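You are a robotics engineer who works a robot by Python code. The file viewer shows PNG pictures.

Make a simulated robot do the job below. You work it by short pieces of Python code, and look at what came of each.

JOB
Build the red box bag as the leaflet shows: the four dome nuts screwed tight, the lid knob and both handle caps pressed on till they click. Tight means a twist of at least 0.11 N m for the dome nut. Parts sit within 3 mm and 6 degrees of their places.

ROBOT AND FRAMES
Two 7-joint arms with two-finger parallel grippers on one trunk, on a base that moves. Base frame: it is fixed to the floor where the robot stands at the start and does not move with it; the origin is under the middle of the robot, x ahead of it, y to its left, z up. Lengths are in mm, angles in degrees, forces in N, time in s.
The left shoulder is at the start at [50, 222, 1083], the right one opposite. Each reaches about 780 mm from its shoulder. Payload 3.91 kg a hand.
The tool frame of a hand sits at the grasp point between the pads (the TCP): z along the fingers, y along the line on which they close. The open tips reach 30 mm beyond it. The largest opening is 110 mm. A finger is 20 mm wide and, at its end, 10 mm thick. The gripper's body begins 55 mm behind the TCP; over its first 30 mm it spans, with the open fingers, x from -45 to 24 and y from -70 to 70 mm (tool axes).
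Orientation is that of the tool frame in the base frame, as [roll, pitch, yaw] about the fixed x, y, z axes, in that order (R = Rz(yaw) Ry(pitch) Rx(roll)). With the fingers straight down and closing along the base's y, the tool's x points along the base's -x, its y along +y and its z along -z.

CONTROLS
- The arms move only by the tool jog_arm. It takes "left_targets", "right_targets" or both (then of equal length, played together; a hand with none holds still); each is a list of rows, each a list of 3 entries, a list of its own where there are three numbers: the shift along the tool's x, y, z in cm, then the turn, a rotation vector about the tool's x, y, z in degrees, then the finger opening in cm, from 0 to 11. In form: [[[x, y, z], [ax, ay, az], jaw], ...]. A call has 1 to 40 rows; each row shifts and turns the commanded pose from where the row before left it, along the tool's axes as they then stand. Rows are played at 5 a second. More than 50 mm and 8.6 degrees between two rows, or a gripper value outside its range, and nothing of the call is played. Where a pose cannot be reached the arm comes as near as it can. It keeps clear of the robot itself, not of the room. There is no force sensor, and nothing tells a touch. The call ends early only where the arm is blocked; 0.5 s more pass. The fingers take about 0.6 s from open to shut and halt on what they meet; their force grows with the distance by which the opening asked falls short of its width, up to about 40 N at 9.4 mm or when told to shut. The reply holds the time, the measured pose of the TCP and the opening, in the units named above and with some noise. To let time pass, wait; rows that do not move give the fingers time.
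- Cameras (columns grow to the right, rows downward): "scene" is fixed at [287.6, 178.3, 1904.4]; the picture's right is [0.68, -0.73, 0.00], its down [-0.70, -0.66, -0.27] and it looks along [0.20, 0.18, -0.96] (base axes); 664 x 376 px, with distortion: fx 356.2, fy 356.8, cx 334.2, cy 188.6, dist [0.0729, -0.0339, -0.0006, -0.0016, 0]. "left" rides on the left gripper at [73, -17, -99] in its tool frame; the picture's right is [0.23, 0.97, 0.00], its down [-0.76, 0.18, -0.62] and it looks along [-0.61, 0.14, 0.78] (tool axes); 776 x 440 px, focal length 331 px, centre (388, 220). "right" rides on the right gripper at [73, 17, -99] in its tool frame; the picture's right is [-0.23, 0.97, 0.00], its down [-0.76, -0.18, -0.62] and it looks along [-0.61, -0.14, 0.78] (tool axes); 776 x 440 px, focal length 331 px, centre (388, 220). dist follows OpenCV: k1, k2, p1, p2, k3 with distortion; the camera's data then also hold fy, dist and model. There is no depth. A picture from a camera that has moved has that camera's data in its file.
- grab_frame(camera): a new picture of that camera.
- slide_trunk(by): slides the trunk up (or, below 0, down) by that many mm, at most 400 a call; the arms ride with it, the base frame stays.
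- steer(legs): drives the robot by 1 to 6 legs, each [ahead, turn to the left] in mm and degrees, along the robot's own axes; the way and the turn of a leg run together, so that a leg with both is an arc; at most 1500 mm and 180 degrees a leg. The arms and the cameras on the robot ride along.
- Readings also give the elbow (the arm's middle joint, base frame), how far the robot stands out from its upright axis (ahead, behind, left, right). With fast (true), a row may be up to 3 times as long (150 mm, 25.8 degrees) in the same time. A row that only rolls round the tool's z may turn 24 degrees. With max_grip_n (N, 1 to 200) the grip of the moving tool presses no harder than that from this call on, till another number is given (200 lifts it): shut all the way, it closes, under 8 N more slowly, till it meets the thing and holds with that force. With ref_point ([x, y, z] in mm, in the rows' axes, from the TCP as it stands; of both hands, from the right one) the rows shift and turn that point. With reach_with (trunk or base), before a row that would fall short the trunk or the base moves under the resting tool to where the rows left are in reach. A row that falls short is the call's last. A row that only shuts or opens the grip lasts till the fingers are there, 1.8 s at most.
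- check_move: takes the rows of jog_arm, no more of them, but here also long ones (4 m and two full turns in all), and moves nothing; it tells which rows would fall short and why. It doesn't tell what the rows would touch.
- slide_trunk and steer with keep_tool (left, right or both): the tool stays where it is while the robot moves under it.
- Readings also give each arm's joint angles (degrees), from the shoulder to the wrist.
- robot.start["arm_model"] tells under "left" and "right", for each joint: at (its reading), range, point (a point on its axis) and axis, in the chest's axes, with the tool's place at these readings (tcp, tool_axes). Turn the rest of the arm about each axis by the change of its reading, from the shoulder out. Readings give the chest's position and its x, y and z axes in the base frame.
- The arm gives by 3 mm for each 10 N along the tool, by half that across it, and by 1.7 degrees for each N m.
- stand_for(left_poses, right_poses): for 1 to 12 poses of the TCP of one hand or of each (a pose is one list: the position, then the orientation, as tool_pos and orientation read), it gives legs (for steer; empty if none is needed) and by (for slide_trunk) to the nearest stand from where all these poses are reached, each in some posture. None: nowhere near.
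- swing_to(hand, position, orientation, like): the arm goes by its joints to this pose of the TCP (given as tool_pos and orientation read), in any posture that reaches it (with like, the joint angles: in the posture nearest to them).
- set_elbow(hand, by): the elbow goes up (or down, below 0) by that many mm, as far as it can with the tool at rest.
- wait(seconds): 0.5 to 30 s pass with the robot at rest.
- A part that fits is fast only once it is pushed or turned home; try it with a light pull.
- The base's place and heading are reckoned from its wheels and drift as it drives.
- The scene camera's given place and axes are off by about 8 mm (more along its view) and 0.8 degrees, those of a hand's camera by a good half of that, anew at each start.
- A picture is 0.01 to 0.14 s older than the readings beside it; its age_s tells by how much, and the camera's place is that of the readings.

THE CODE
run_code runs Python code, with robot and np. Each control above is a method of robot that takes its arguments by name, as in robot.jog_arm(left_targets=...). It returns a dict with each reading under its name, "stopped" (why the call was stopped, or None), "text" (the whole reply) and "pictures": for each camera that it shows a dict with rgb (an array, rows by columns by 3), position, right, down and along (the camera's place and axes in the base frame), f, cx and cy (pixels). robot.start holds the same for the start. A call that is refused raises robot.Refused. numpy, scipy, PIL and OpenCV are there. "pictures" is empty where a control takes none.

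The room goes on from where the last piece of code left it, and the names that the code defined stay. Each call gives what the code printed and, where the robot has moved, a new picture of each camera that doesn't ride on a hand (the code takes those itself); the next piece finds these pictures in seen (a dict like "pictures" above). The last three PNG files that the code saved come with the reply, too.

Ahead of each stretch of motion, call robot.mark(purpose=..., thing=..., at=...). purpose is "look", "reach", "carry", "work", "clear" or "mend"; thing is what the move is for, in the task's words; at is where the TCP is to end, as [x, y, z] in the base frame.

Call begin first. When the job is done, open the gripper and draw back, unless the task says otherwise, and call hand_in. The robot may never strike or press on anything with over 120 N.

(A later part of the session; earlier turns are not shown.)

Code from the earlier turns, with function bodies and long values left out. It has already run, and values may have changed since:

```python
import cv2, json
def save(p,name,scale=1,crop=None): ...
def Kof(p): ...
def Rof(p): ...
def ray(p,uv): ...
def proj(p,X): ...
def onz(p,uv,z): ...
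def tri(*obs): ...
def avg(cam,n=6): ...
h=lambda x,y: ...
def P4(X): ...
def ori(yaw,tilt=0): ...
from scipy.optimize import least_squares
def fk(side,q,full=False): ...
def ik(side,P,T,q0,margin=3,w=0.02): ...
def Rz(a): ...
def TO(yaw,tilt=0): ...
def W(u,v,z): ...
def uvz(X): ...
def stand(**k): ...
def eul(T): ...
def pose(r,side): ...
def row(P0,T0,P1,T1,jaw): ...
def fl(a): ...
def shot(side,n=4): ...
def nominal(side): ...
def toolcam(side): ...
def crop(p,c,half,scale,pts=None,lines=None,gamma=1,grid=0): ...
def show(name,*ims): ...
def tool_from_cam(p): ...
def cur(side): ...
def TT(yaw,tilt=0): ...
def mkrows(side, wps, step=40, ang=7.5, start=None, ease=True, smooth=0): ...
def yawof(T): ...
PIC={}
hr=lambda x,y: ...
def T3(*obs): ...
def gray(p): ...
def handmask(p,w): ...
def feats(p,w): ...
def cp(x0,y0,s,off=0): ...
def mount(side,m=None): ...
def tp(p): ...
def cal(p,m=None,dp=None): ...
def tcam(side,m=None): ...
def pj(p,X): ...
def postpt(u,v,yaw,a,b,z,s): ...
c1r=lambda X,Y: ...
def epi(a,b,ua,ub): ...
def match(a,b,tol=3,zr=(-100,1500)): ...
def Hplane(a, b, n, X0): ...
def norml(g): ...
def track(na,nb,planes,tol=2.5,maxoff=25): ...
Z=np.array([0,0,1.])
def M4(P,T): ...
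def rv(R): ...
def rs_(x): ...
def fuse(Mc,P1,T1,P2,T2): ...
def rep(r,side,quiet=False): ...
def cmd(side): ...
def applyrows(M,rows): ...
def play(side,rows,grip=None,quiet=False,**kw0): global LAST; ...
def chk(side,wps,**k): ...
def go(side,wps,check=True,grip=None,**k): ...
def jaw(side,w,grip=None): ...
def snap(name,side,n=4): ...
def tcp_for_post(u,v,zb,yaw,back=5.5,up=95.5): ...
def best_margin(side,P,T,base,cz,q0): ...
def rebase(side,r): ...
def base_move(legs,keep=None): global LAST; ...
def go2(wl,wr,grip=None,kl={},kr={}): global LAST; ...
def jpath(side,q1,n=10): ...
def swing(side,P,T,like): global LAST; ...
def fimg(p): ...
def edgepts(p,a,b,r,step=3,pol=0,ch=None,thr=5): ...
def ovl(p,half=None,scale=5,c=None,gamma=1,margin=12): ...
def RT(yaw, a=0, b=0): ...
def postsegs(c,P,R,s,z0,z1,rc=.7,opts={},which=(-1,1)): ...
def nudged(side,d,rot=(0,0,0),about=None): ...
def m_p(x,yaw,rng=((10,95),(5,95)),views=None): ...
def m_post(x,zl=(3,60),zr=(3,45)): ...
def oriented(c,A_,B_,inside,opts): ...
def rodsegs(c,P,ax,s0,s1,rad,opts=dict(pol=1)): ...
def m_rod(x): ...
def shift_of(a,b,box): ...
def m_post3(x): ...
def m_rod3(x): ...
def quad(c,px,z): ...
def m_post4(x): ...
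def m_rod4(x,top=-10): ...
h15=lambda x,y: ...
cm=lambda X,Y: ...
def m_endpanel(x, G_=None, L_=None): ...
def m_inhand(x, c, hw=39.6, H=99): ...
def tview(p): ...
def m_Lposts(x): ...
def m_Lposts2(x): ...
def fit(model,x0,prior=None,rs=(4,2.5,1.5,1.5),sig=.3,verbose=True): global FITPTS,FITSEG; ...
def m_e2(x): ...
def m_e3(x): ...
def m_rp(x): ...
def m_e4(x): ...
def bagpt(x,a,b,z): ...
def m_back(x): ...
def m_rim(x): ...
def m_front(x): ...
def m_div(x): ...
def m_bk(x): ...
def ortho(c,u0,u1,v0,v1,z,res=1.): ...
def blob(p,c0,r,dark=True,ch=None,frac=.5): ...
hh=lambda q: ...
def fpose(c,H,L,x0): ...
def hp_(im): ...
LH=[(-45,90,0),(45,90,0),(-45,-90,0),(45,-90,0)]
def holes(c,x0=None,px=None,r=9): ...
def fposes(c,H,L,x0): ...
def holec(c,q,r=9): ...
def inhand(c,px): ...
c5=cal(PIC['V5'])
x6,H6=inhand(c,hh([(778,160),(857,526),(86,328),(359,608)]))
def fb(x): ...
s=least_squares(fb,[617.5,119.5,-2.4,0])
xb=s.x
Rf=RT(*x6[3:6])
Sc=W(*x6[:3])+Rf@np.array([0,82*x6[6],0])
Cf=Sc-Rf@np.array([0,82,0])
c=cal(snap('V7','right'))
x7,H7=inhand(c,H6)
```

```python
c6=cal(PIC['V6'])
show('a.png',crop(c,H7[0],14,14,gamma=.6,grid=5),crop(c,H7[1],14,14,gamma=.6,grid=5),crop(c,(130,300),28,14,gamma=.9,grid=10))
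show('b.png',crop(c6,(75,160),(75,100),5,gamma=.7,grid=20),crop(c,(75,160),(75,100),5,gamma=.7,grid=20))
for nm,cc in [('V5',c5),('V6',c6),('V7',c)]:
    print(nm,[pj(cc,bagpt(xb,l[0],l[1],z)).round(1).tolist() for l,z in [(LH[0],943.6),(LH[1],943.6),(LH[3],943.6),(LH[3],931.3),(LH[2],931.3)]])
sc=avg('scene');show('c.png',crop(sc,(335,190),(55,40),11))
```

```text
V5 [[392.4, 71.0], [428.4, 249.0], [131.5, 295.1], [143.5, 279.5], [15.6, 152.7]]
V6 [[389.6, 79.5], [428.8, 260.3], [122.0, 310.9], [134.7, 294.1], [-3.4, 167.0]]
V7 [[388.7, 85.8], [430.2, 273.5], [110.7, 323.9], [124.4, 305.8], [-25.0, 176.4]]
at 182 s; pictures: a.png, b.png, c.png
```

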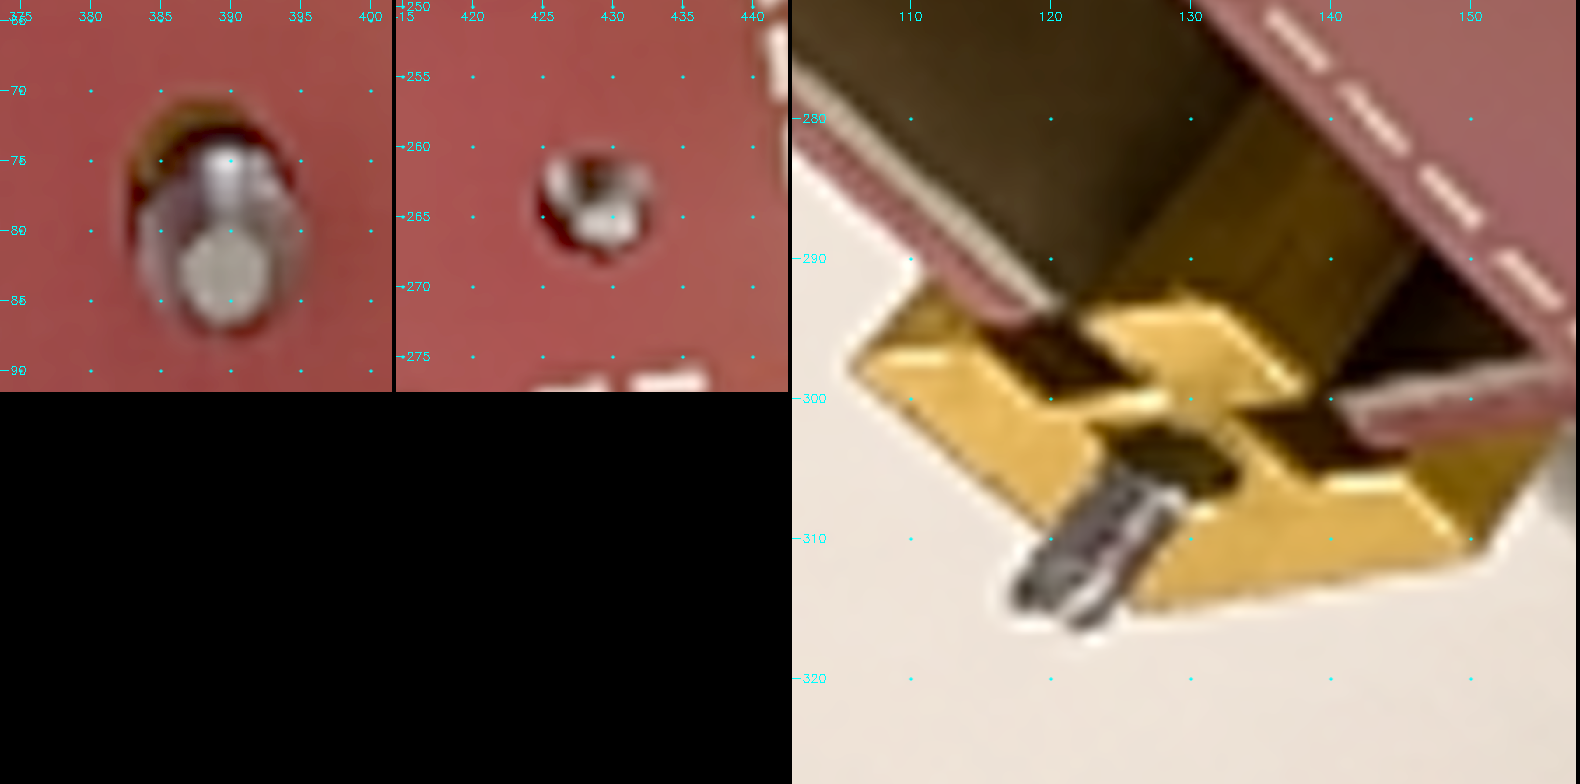

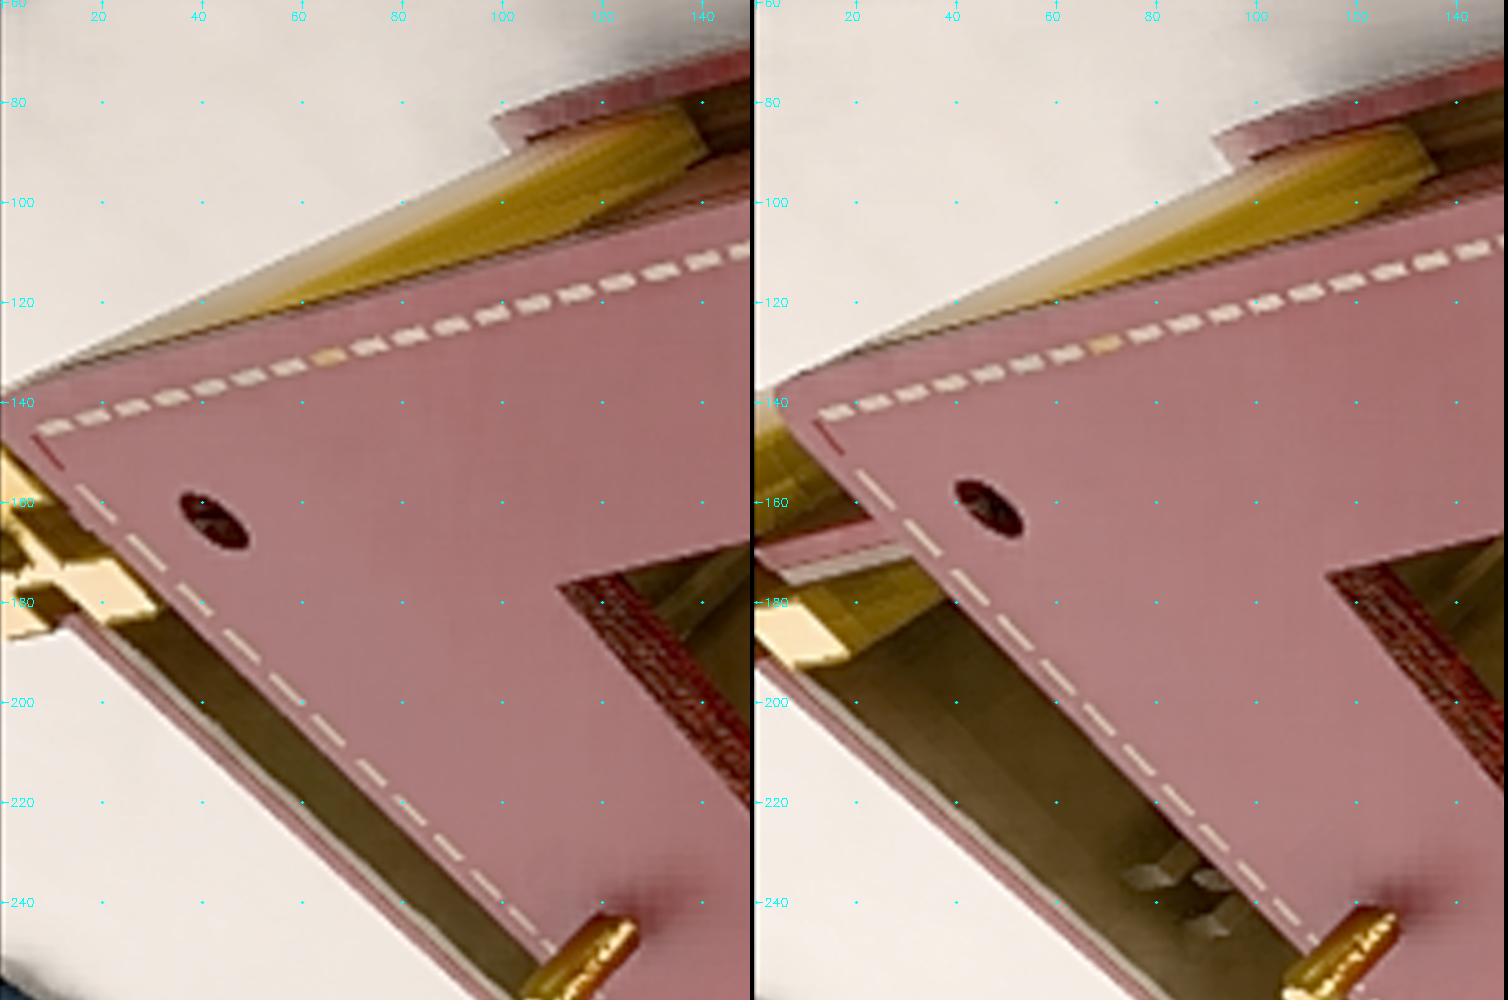

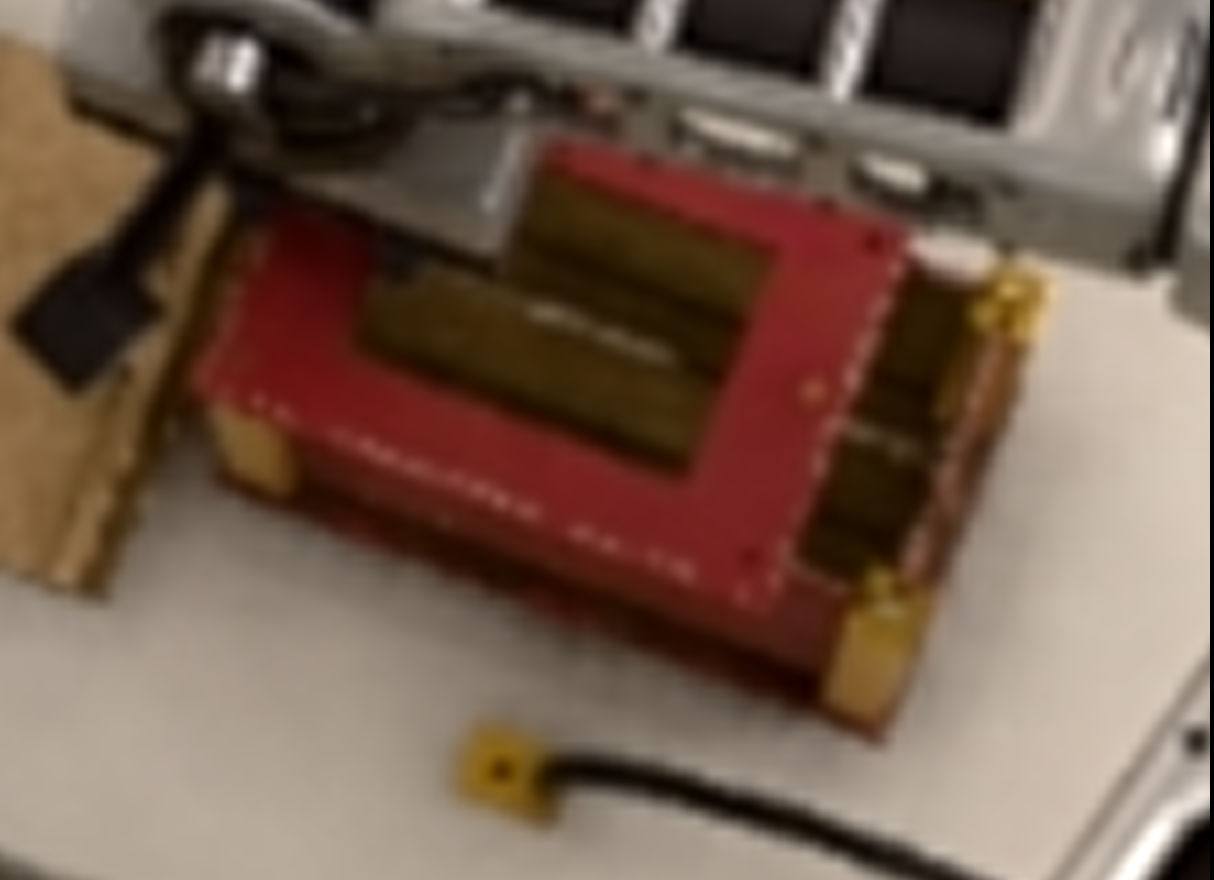

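```python
def lk(a,b,pts,guess,win=15):
    ga,gb=gray(a),gray(b)
    d,st,_=cv2.calcOpticalFlowPyrLK(ga,gb,np.float32(pts).reshape(-1,1,2),np.float32(guess).reshape(-1,1,2).copy(),winSize=(win,win),maxLevel=1,flags=cv2.OPTFLOW_USE_INITIAL_FLOW)
    return d[:,0]
feat={'stand':[((950,296),834),((922,293),824),((1212,235),834),((1282,318),830)],'leaf':[((1110,512),None),((1314,462),None),((883,558),None)],'blue':[((66,566),835)],
 'rim':[((197,167),835),((808,3),835)],'postbot':[((738,27),831.5),((798,16),831.5),((275,168),831.5)],'FRpost':[((226,576),931.3),((274,568),931.3)],'FRtip':[((244,620),943.6)]}
def leafpt(c,q):
    n=W(-np.cos(np.radians(30)),0,np.sin(np.radians(30)));v=ray(c,q);o=c['position'];return o+v*((W(790,300,821)-o)@n)/(v@n)
XS={};QS={}
for k,l in feat.items():
    q=hh([a[0] for a in l]);X=np.array([onz(c6,qq,a[1]) if a[1] else leafpt(c6,qq) for qq,a in zip(q,l)]);XS[k]=X;QS[k]=lk(c6,c,q,pj(c,X),11)
Xs=np.vstack([XS[k] for k in ['stand','leaf','blue']]);Qs=np.vstack([QS[k] for k in ['stand','leaf','blue']])
s=least_squares(lambda d:np.r_[(pj(cal(PIC['V7'],dp=d),Xs)-Qs).ravel()/.3,d[:3]/3,d[3:]/.5],np.zeros(6)+1e-3,loss='soft_l1');print(uvz(s.x[:3]).round(2),uvz(s.x[3:]).round(2),(s.fun[:-6]*.3).round(1))
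c7=cal(PIC['V7'],dp=s.x)
for k in feat: print(k,(QS[k]-pj(c7,XS[k])).round(1).tolist(),'per mm z',(pj(c7,XS[k]+Z)-pj(c7,XS[k])).round(2).tolist())
show('a.png',crop(c6,(330,50),(110,55),6,gamma=.6));show('b.png',crop(c,(330,50),(110,55),6,gamma=.6))
```

```text
[-0.76 -0.31  1.66] [-0.07 -0.03 -0.08] [-0.3  0.   0.  -0.1 -0.1  0.3  0.1 -0.  -0.  -0.2  0.  -0.1  0.5  0.2 -0.1 -0.1]
stand [[0.3, -0.0], [-0.0, 0.1], [0.1, -0.3], [-0.1, 0.0]] per mm z [[0.3, 0.63], [0.24, 0.59], [0.78, 0.56], [0.82, 0.63]]
leaf [[0.0, 0.2], [-0.0, 0.1], [-0.5, -0.2]] per mm z [[0.44, 0.78], [0.74, 0.74], [0.14, 0.79]]
blue [[0.1, 0.1]] per mm z [[-0.85, 0.78]]
rim [[1.1, -0.5], [-0.4, -0.9]] per mm z [[-1.1, 0.47], [0.08, 0.18]]
postbot [[-0.1, 0.3], [-0.4, 0.4], [0.3, 0.0]] per mm z [[-0.08, 0.23], [0.05, 0.2], [-0.93, 0.46]]
FRpost [[0.6, -0.4], [1.5, -0.3]] per mm z [[-1.15, 1.38], [-1.07, 1.38]]
FRtip [[5.0, -6.7]] per mm z [[-1.16, 1.53]]
at 182 s; pictures: a.png, b.png
```

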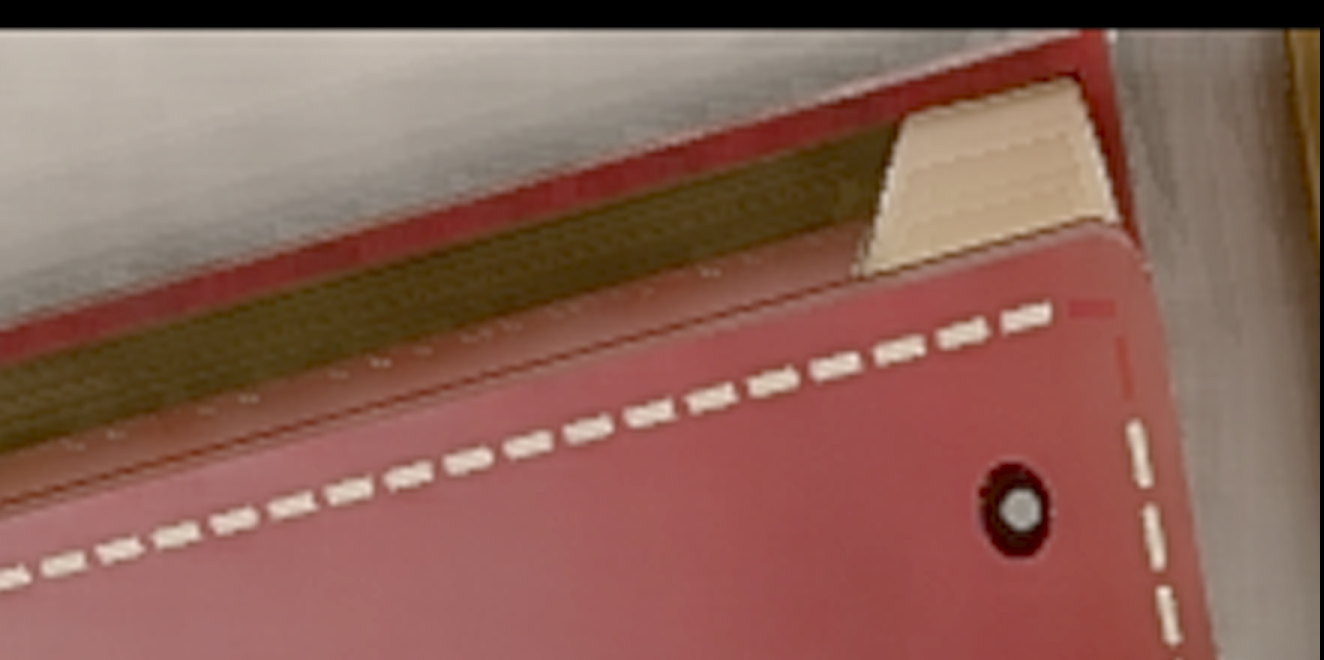

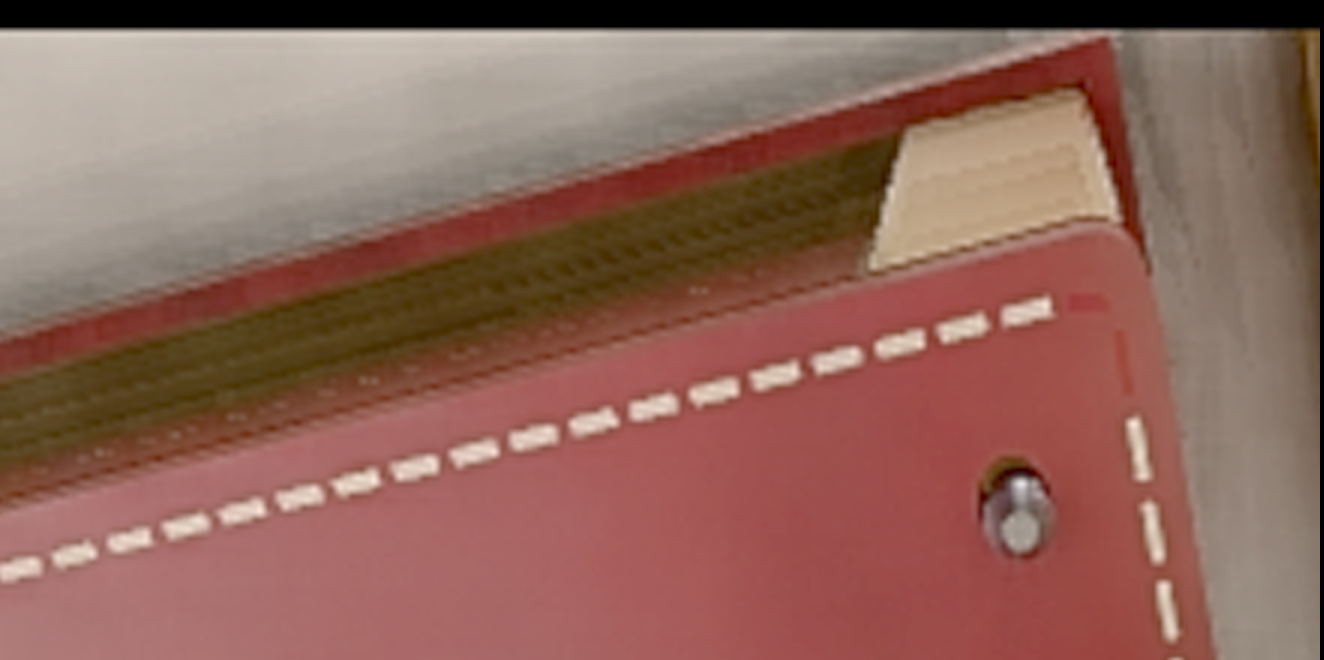

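```python
robot.mark(purpose='clear',thing='top frame',at=fl(cmd('right')[0]))
r=play('right',[[[0,0,0],[0,0,0],3.8],[[0,0,0],[0,0,0],4.4],[[0,0,0],[0,0,0],5.2]])
c=cal(snap('V8','right'))
save(c,'r.png',2)
sc=avg('scene');show('c.png',crop(sc,(335,190),(55,40),11))
```

```text
right cmd [621.6, 201.8, 957.2] yaw -2.7 | cam-cmd [0.4, -0.7, 0.4] rd-cmd [-1.5, -2.2, 0.7] rot [-0.03, -0.24, 0.22] w 52.3 q [94, 26, -97, 115, -89, 83, -85] elb [612.0, -88.0, 1177.0] cz 1159.5 t 183.3
at 183 s; pictures: scene, r.png, c.png
```

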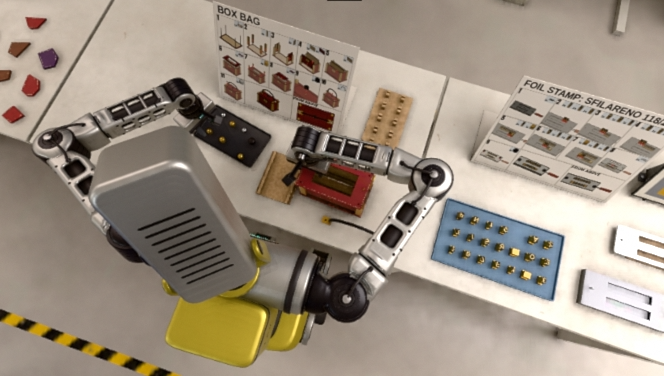

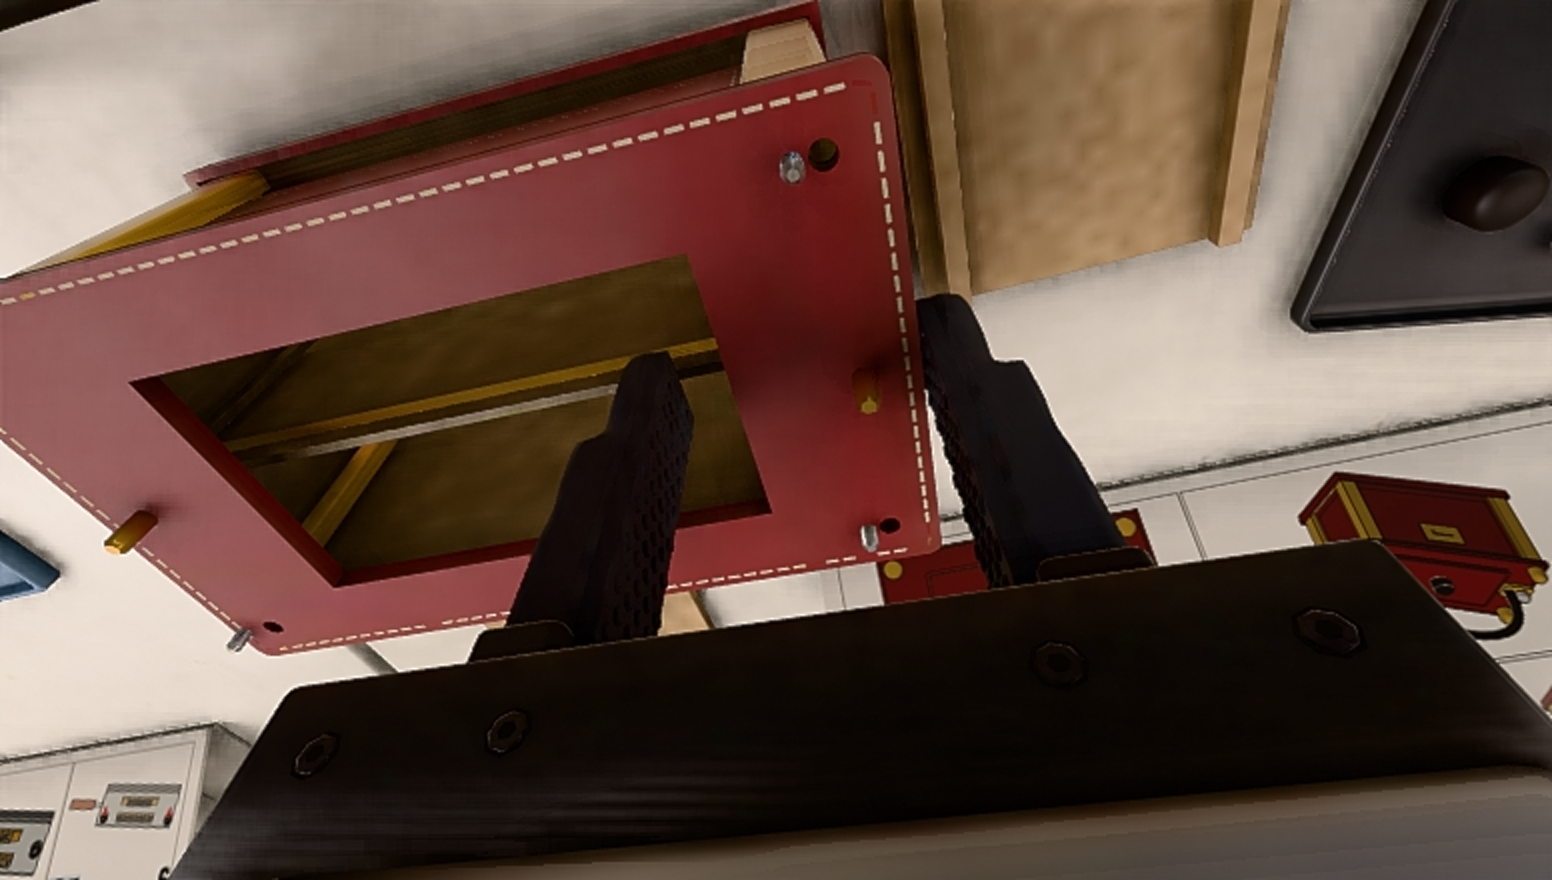

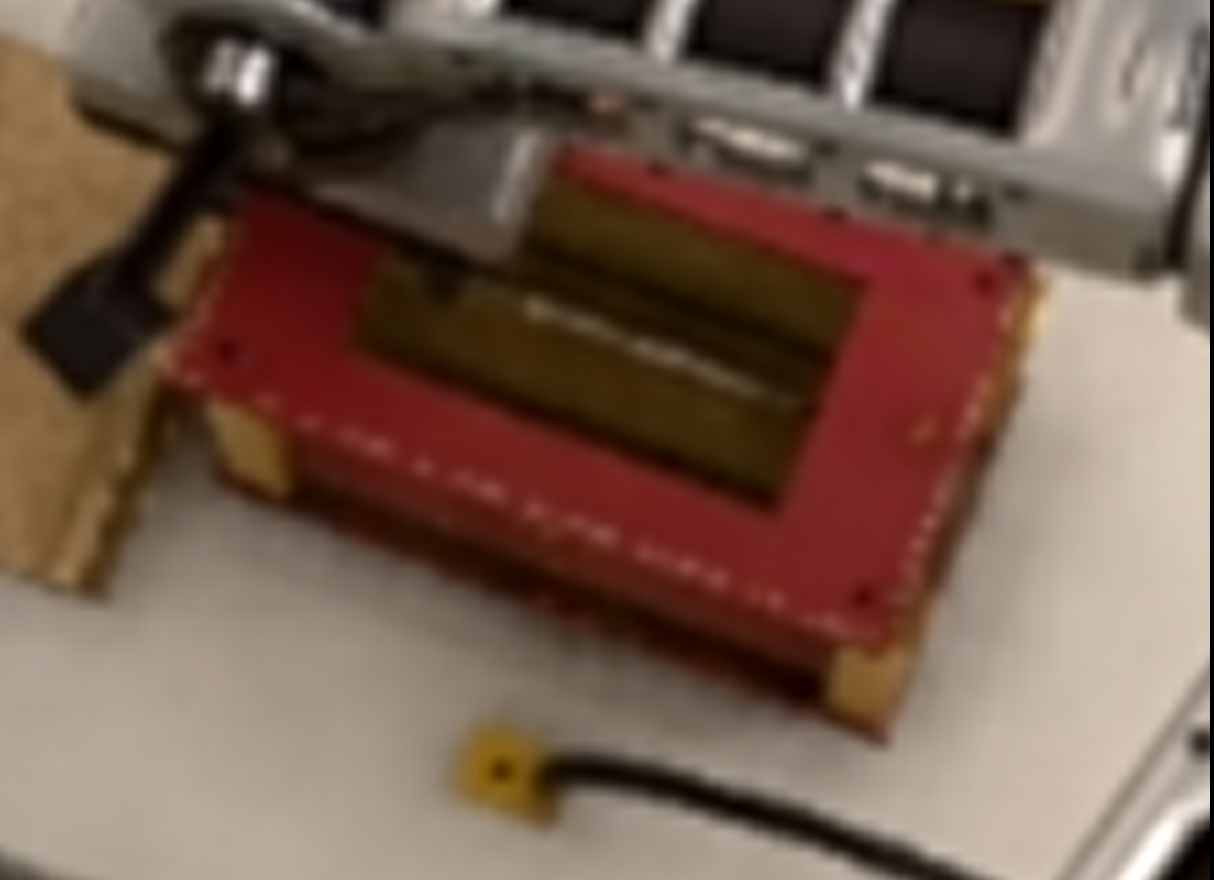

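```python
def framefit(c,x0,rs=(4,2.5,1.5),use=None,verbose=True):
    # window edges + outer edges, with a free length scale
    def model(x):
        R_=RT(*x[3:6]);p=lambda a,b,z=0:W(*x[:3])+R_@np.array([a,b*x[6],z]);o=p(0,0)
        S=[oriented(c,p(-33.7,-58),p(-33.7,58),p(-45,0),dict(ch=[1,-1,0],pol=1))]
        return S
    return model
Hh=np.array([holec(c,q,9) for q in hh([(825,155),(890,525),(272,627)])]);
Wc=hh([(690,254),(772,513),(333,587),(130,382)])
def fp(x,c,Hh,Wc,hi=(0,1,3)):
    p=lambda l:W(*x[:3])+RT(*x[3:6])@np.array(l)
    return np.r_[(pj(c,np.array([p(LH[i]) for i in hi]))-Hh).ravel(),.5*(pj(c,np.array([p(l) for l in [(-33.8,62,0),(33.8,62,0),(33.8,-62,0),(-33.8,-62,0)]]))-Wc).ravel()]
s=least_squares(fp,[617,125,936,-2.5,0,0],args=(c,Hh,Wc));x8=s.x;print(x8.round(2),s.fun.round(1))
show('a.png',crop(c,(403,80),20,12,gamma=.6,grid=10),crop(c,(440,265),20,12,gamma=.6,grid=10),crop(c,(127,316),20,12,gamma=.9,grid=10))
print(uvz(c['P']))
```

```text
[619.59 125.2  935.05  -2.11   0.24  -0.89] [-0.1  0.4  1.  -0.3 -0.6 -0.3 -0.9 -0.   0.  -0.4 -0.3 -0.   0.7  0.3]
[621.31 201.03 957.5 ]
at 183 s; pictures: a.png
```

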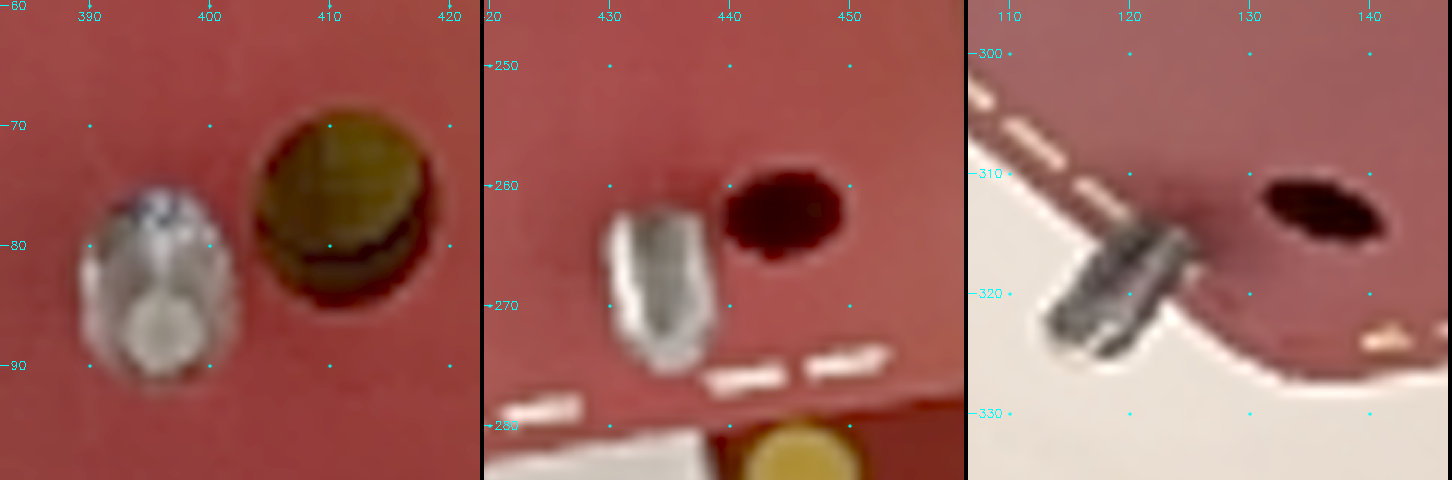

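```python
Sc=W(*x8[:3])+RT(*x8[3:6])@np.array([0,82,0]);d=uvz(Sc-c['P']);print(d.round(2))
P0,T0=cmd('right')
robot.mark(purpose='mend',thing='top frame',at=fl(P0+W(d[0],d[1],0)))
P1,T1=nudged('right',(d[0]-.4,d[1],-.5),(-.3,0,.4))
go('right',[(P1,T1,None,6)])
r=jaw('right',0,grip=9)
c=cal(snap('V9','right'));print(r['right_gripper_width'])
assert r['right_gripper_width']>37
r=go('right',[nudged('right',(0,0,5))+(None,2.5)])
c=cal(snap('V10','right'))
save(PIC['V9'],'a.png',2);save(c,'r.png',2)
```

```text
[  1.29   6.11 -22.05]
right cmd [622.5, 207.9, 956.7] yaw -2.3 | cam-cmd [-0.2, -0.3, 0.3] rd-cmd [-0.3, -0.5, 0.1] rot [0.2, -0.28, -0.19] w 52.3 q [94, 24, -97, 114, -89, 83, -85] elb [618.0, -82.0, 1180.0] cz 1159.5 t 184.1 
right cmd [622.5, 207.9, 956.7] yaw -2.3 | cam-cmd [-1.4, -1.5, 0.1] rd-cmd [-0.7, -2.6, 0.9] rot [-0.4, -0.07, -0.11] w 40.5 q [94, 24, -97, 114, -88, 84, -85] elb [612.0, -78.0, 1179.0] cz 1159.5 t 185.7 
40.5
right cmd [622.5, 207.9, 961.7] yaw -2.3 | cam-cmd [-0.9, -0.6, -1.0] rd-cmd [0.4, -1.4, -0.8] rot [-0.06, -0.08, -0.07] w 40.5 q [95, 24, -96, 114, -88, 84, -85] elb [613.0, -85.0, 1181.0] cz 1159.5 t 186.4
at 187 s; pictures: scene, a.png, r.png
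```

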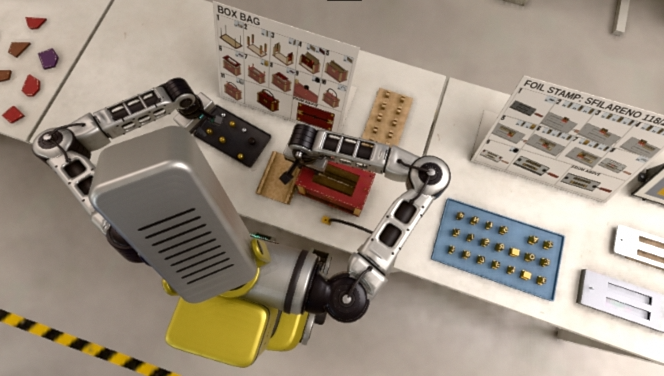

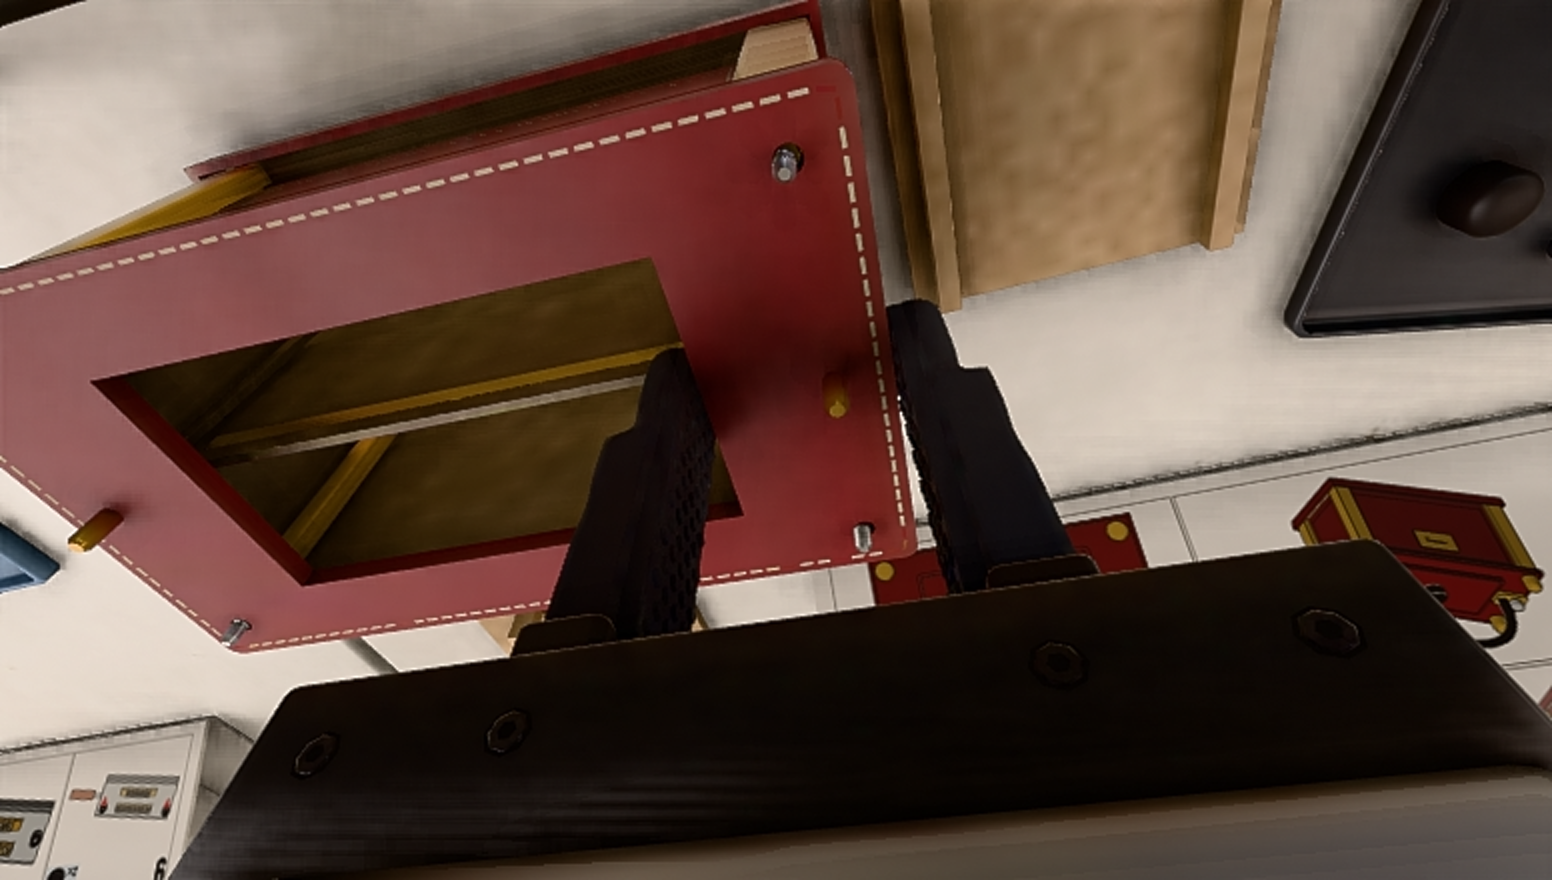

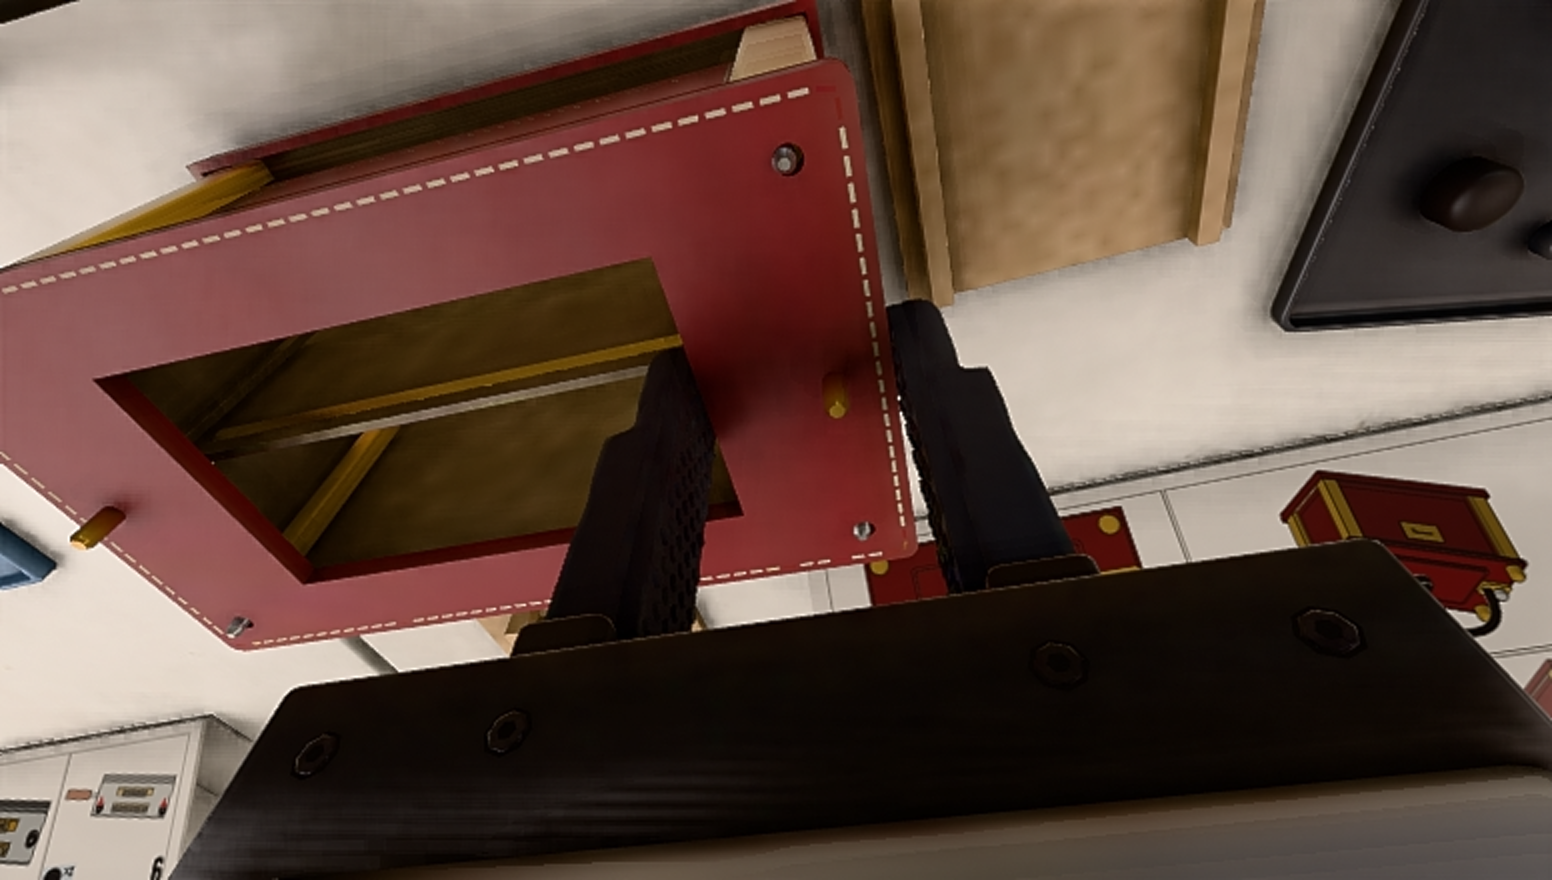

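```python
robot.mark(purpose='carry',thing='top frame',at=fl(W(622.2,207,956)))
r=go('right',[nudged('right',(-.3,-.9,-5.6))+(None,3)])
robot.mark(purpose='clear',thing='top frame',at=fl(W(622.2,207,985)))
r=play('right',[[[0,0,0],[0,0,0],5.4]])
c=cal(snap('V11','right'))
Wc=None
save(c,'r.png',2)
```

```text
right cmd [622.2, 207.0, 956.1] yaw -2.3 | cam-cmd [-0.1, 1.1, 1.7] rd-cmd [-0.3, 0.1, 0.6] rot [-0.31, -0.24, 0.01] w 40.5 q [94, 24, -97, 114, -89, 84, -85] elb [613.0, -81.0, 1178.0] cz 1159.6 t 187.2 
right cmd [622.2, 207.0, 956.1] yaw -2.3 | cam-cmd [0.9, -0.3, -1.3] rd-cmd [0.2, 0.2, -1.6] rot [-0.04, 0.01, 0.0] w 54.4 q [94, 24, -97, 114, -89, 84, -85] elb [617.0, -80.0, 1176.0] cz 1159.5 t 187.9
at 188 s; pictures: scene, r.png
```

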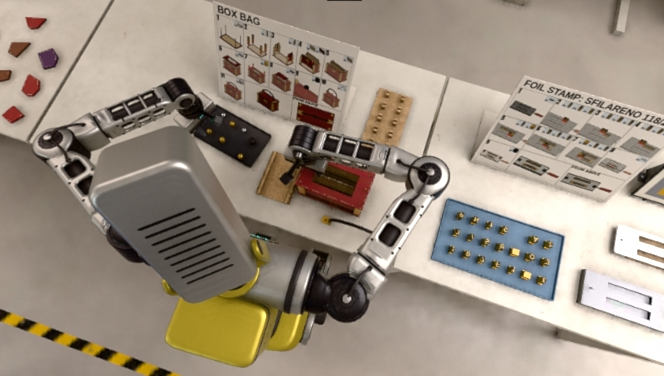

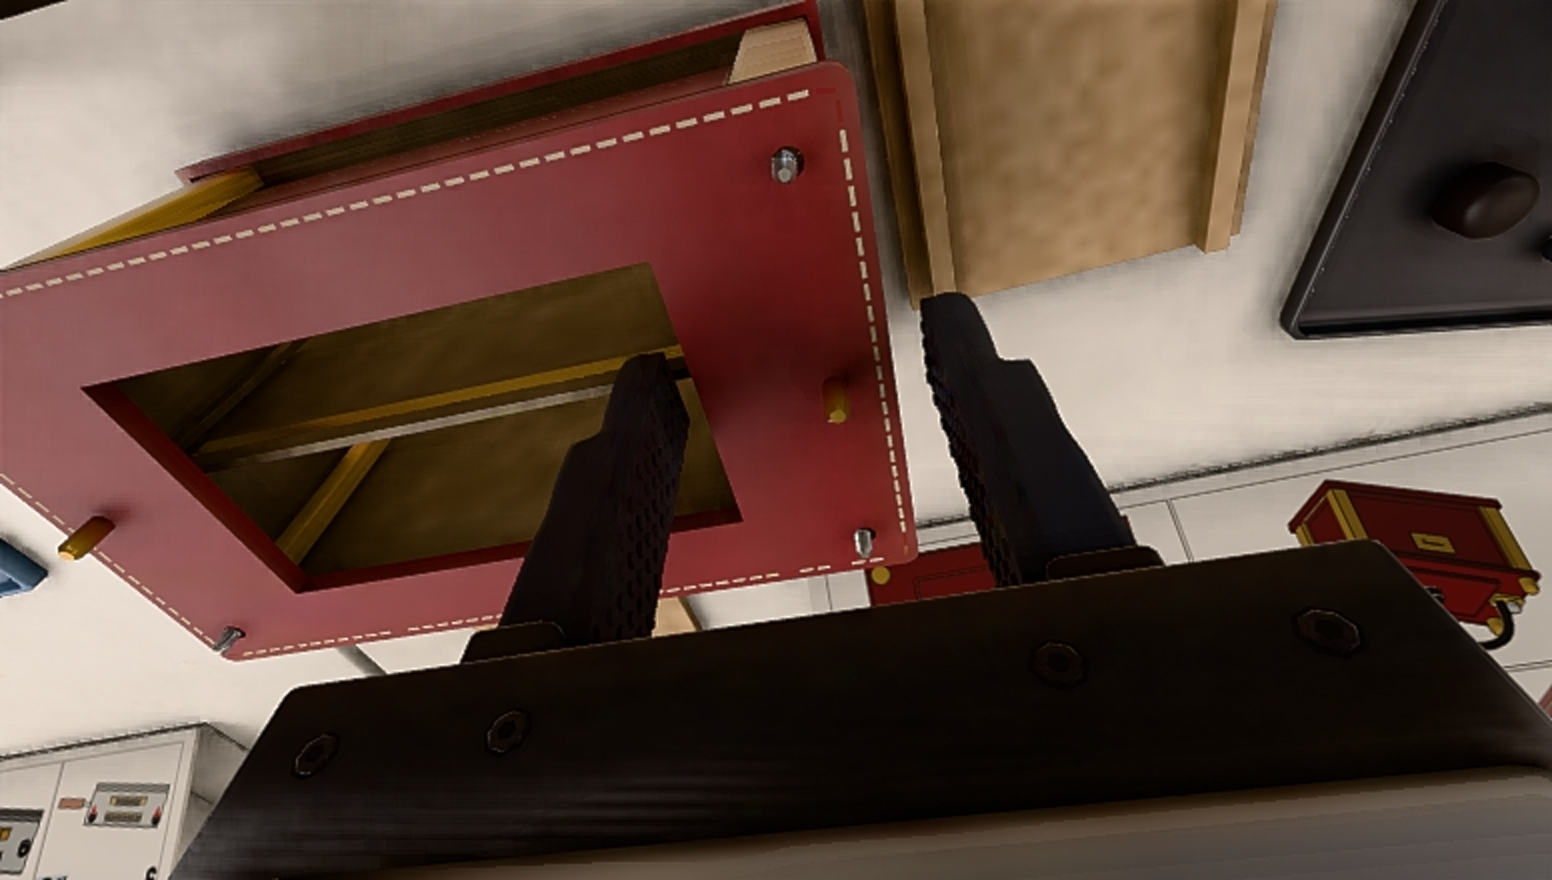

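```python
show('a.png',crop(c,(393,82),14,14,gamma=.6,grid=5),crop(c,(432,270),14,14,gamma=.6,grid=5),crop(c,(114,320),14,14,gamma=.9,grid=5),crop(c,(418,200),14,14,gamma=.6,grid=5))
def framemodel(c,segs='wo'):
    def model(x):
        R_=RT(*x[3:6]);p=lambda a,b,z=0:W(*x[:3])+R_@np.array([a,b,z]);S=[]
        wu,wv,ou,ov=x[6:10]
        S+=[oriented(c,p(-wu,-55),p(-wu,55),p(-45,0),dict(ch=[1,-1,0],pol=-1)),oriented(c,p(-28,wv),p(-12,wv),p(0,80),dict(ch=[1,-1,0],pol=-1))]
        S+=[oriented(c,p(-28,-wv),p(28,-wv),p(0,-80),dict(pol=-1)),oriented(c,p(wu,-55),p(wu,15),p(45,0),dict(pol=-1))]
        S+=[oriented(c,p(-ou,-30),p(-ou,75),p(0,0),dict(ch=[1,-1,0],pol=-1)),oriented(c,p(5,ov),p(48,ov),p(0,0),dict(ch=[1,-1,0],pol=-1)),oriented(c,p(5,-ov),p(35,-ov),p(0,0),dict(ch=[1,-1,0],pol=-1)),oriented(c,p(ou,-90),p(ou,0),p(0,0),dict(ch=[1,-1,0],pol=-1))]
        return S
    return model
Wc=hh([(651,261),(742,521),(296,594),(80,387)])
Hh=hh([(788,162),(865,537),(234,634)])
s=least_squares(fp,[617,125,936,-2.5,0,0],args=(c,Hh,Wc));x11=s.x;print(x11.round(2),s.fun.round(1))
cl1,cl2=cal(PIC['L45']),cal(PIC['L46'])
show('b.png',crop(cl2,hh((772,298)),30,14,gamma=.6,grid=10),crop(cl2,hh((809,55)),32,13,gamma=.6,grid=10))
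```

```text
[618.27 124.85 937.45  -2.53  -0.06  -0.5 ] [ 0.   0.   0.  -0.2 -0.  -0.1 -0.3  0.   0.4  0.4 -0.4  0.2  0.2  0. ]
at 188 s; pictures: a.png, b.png
```

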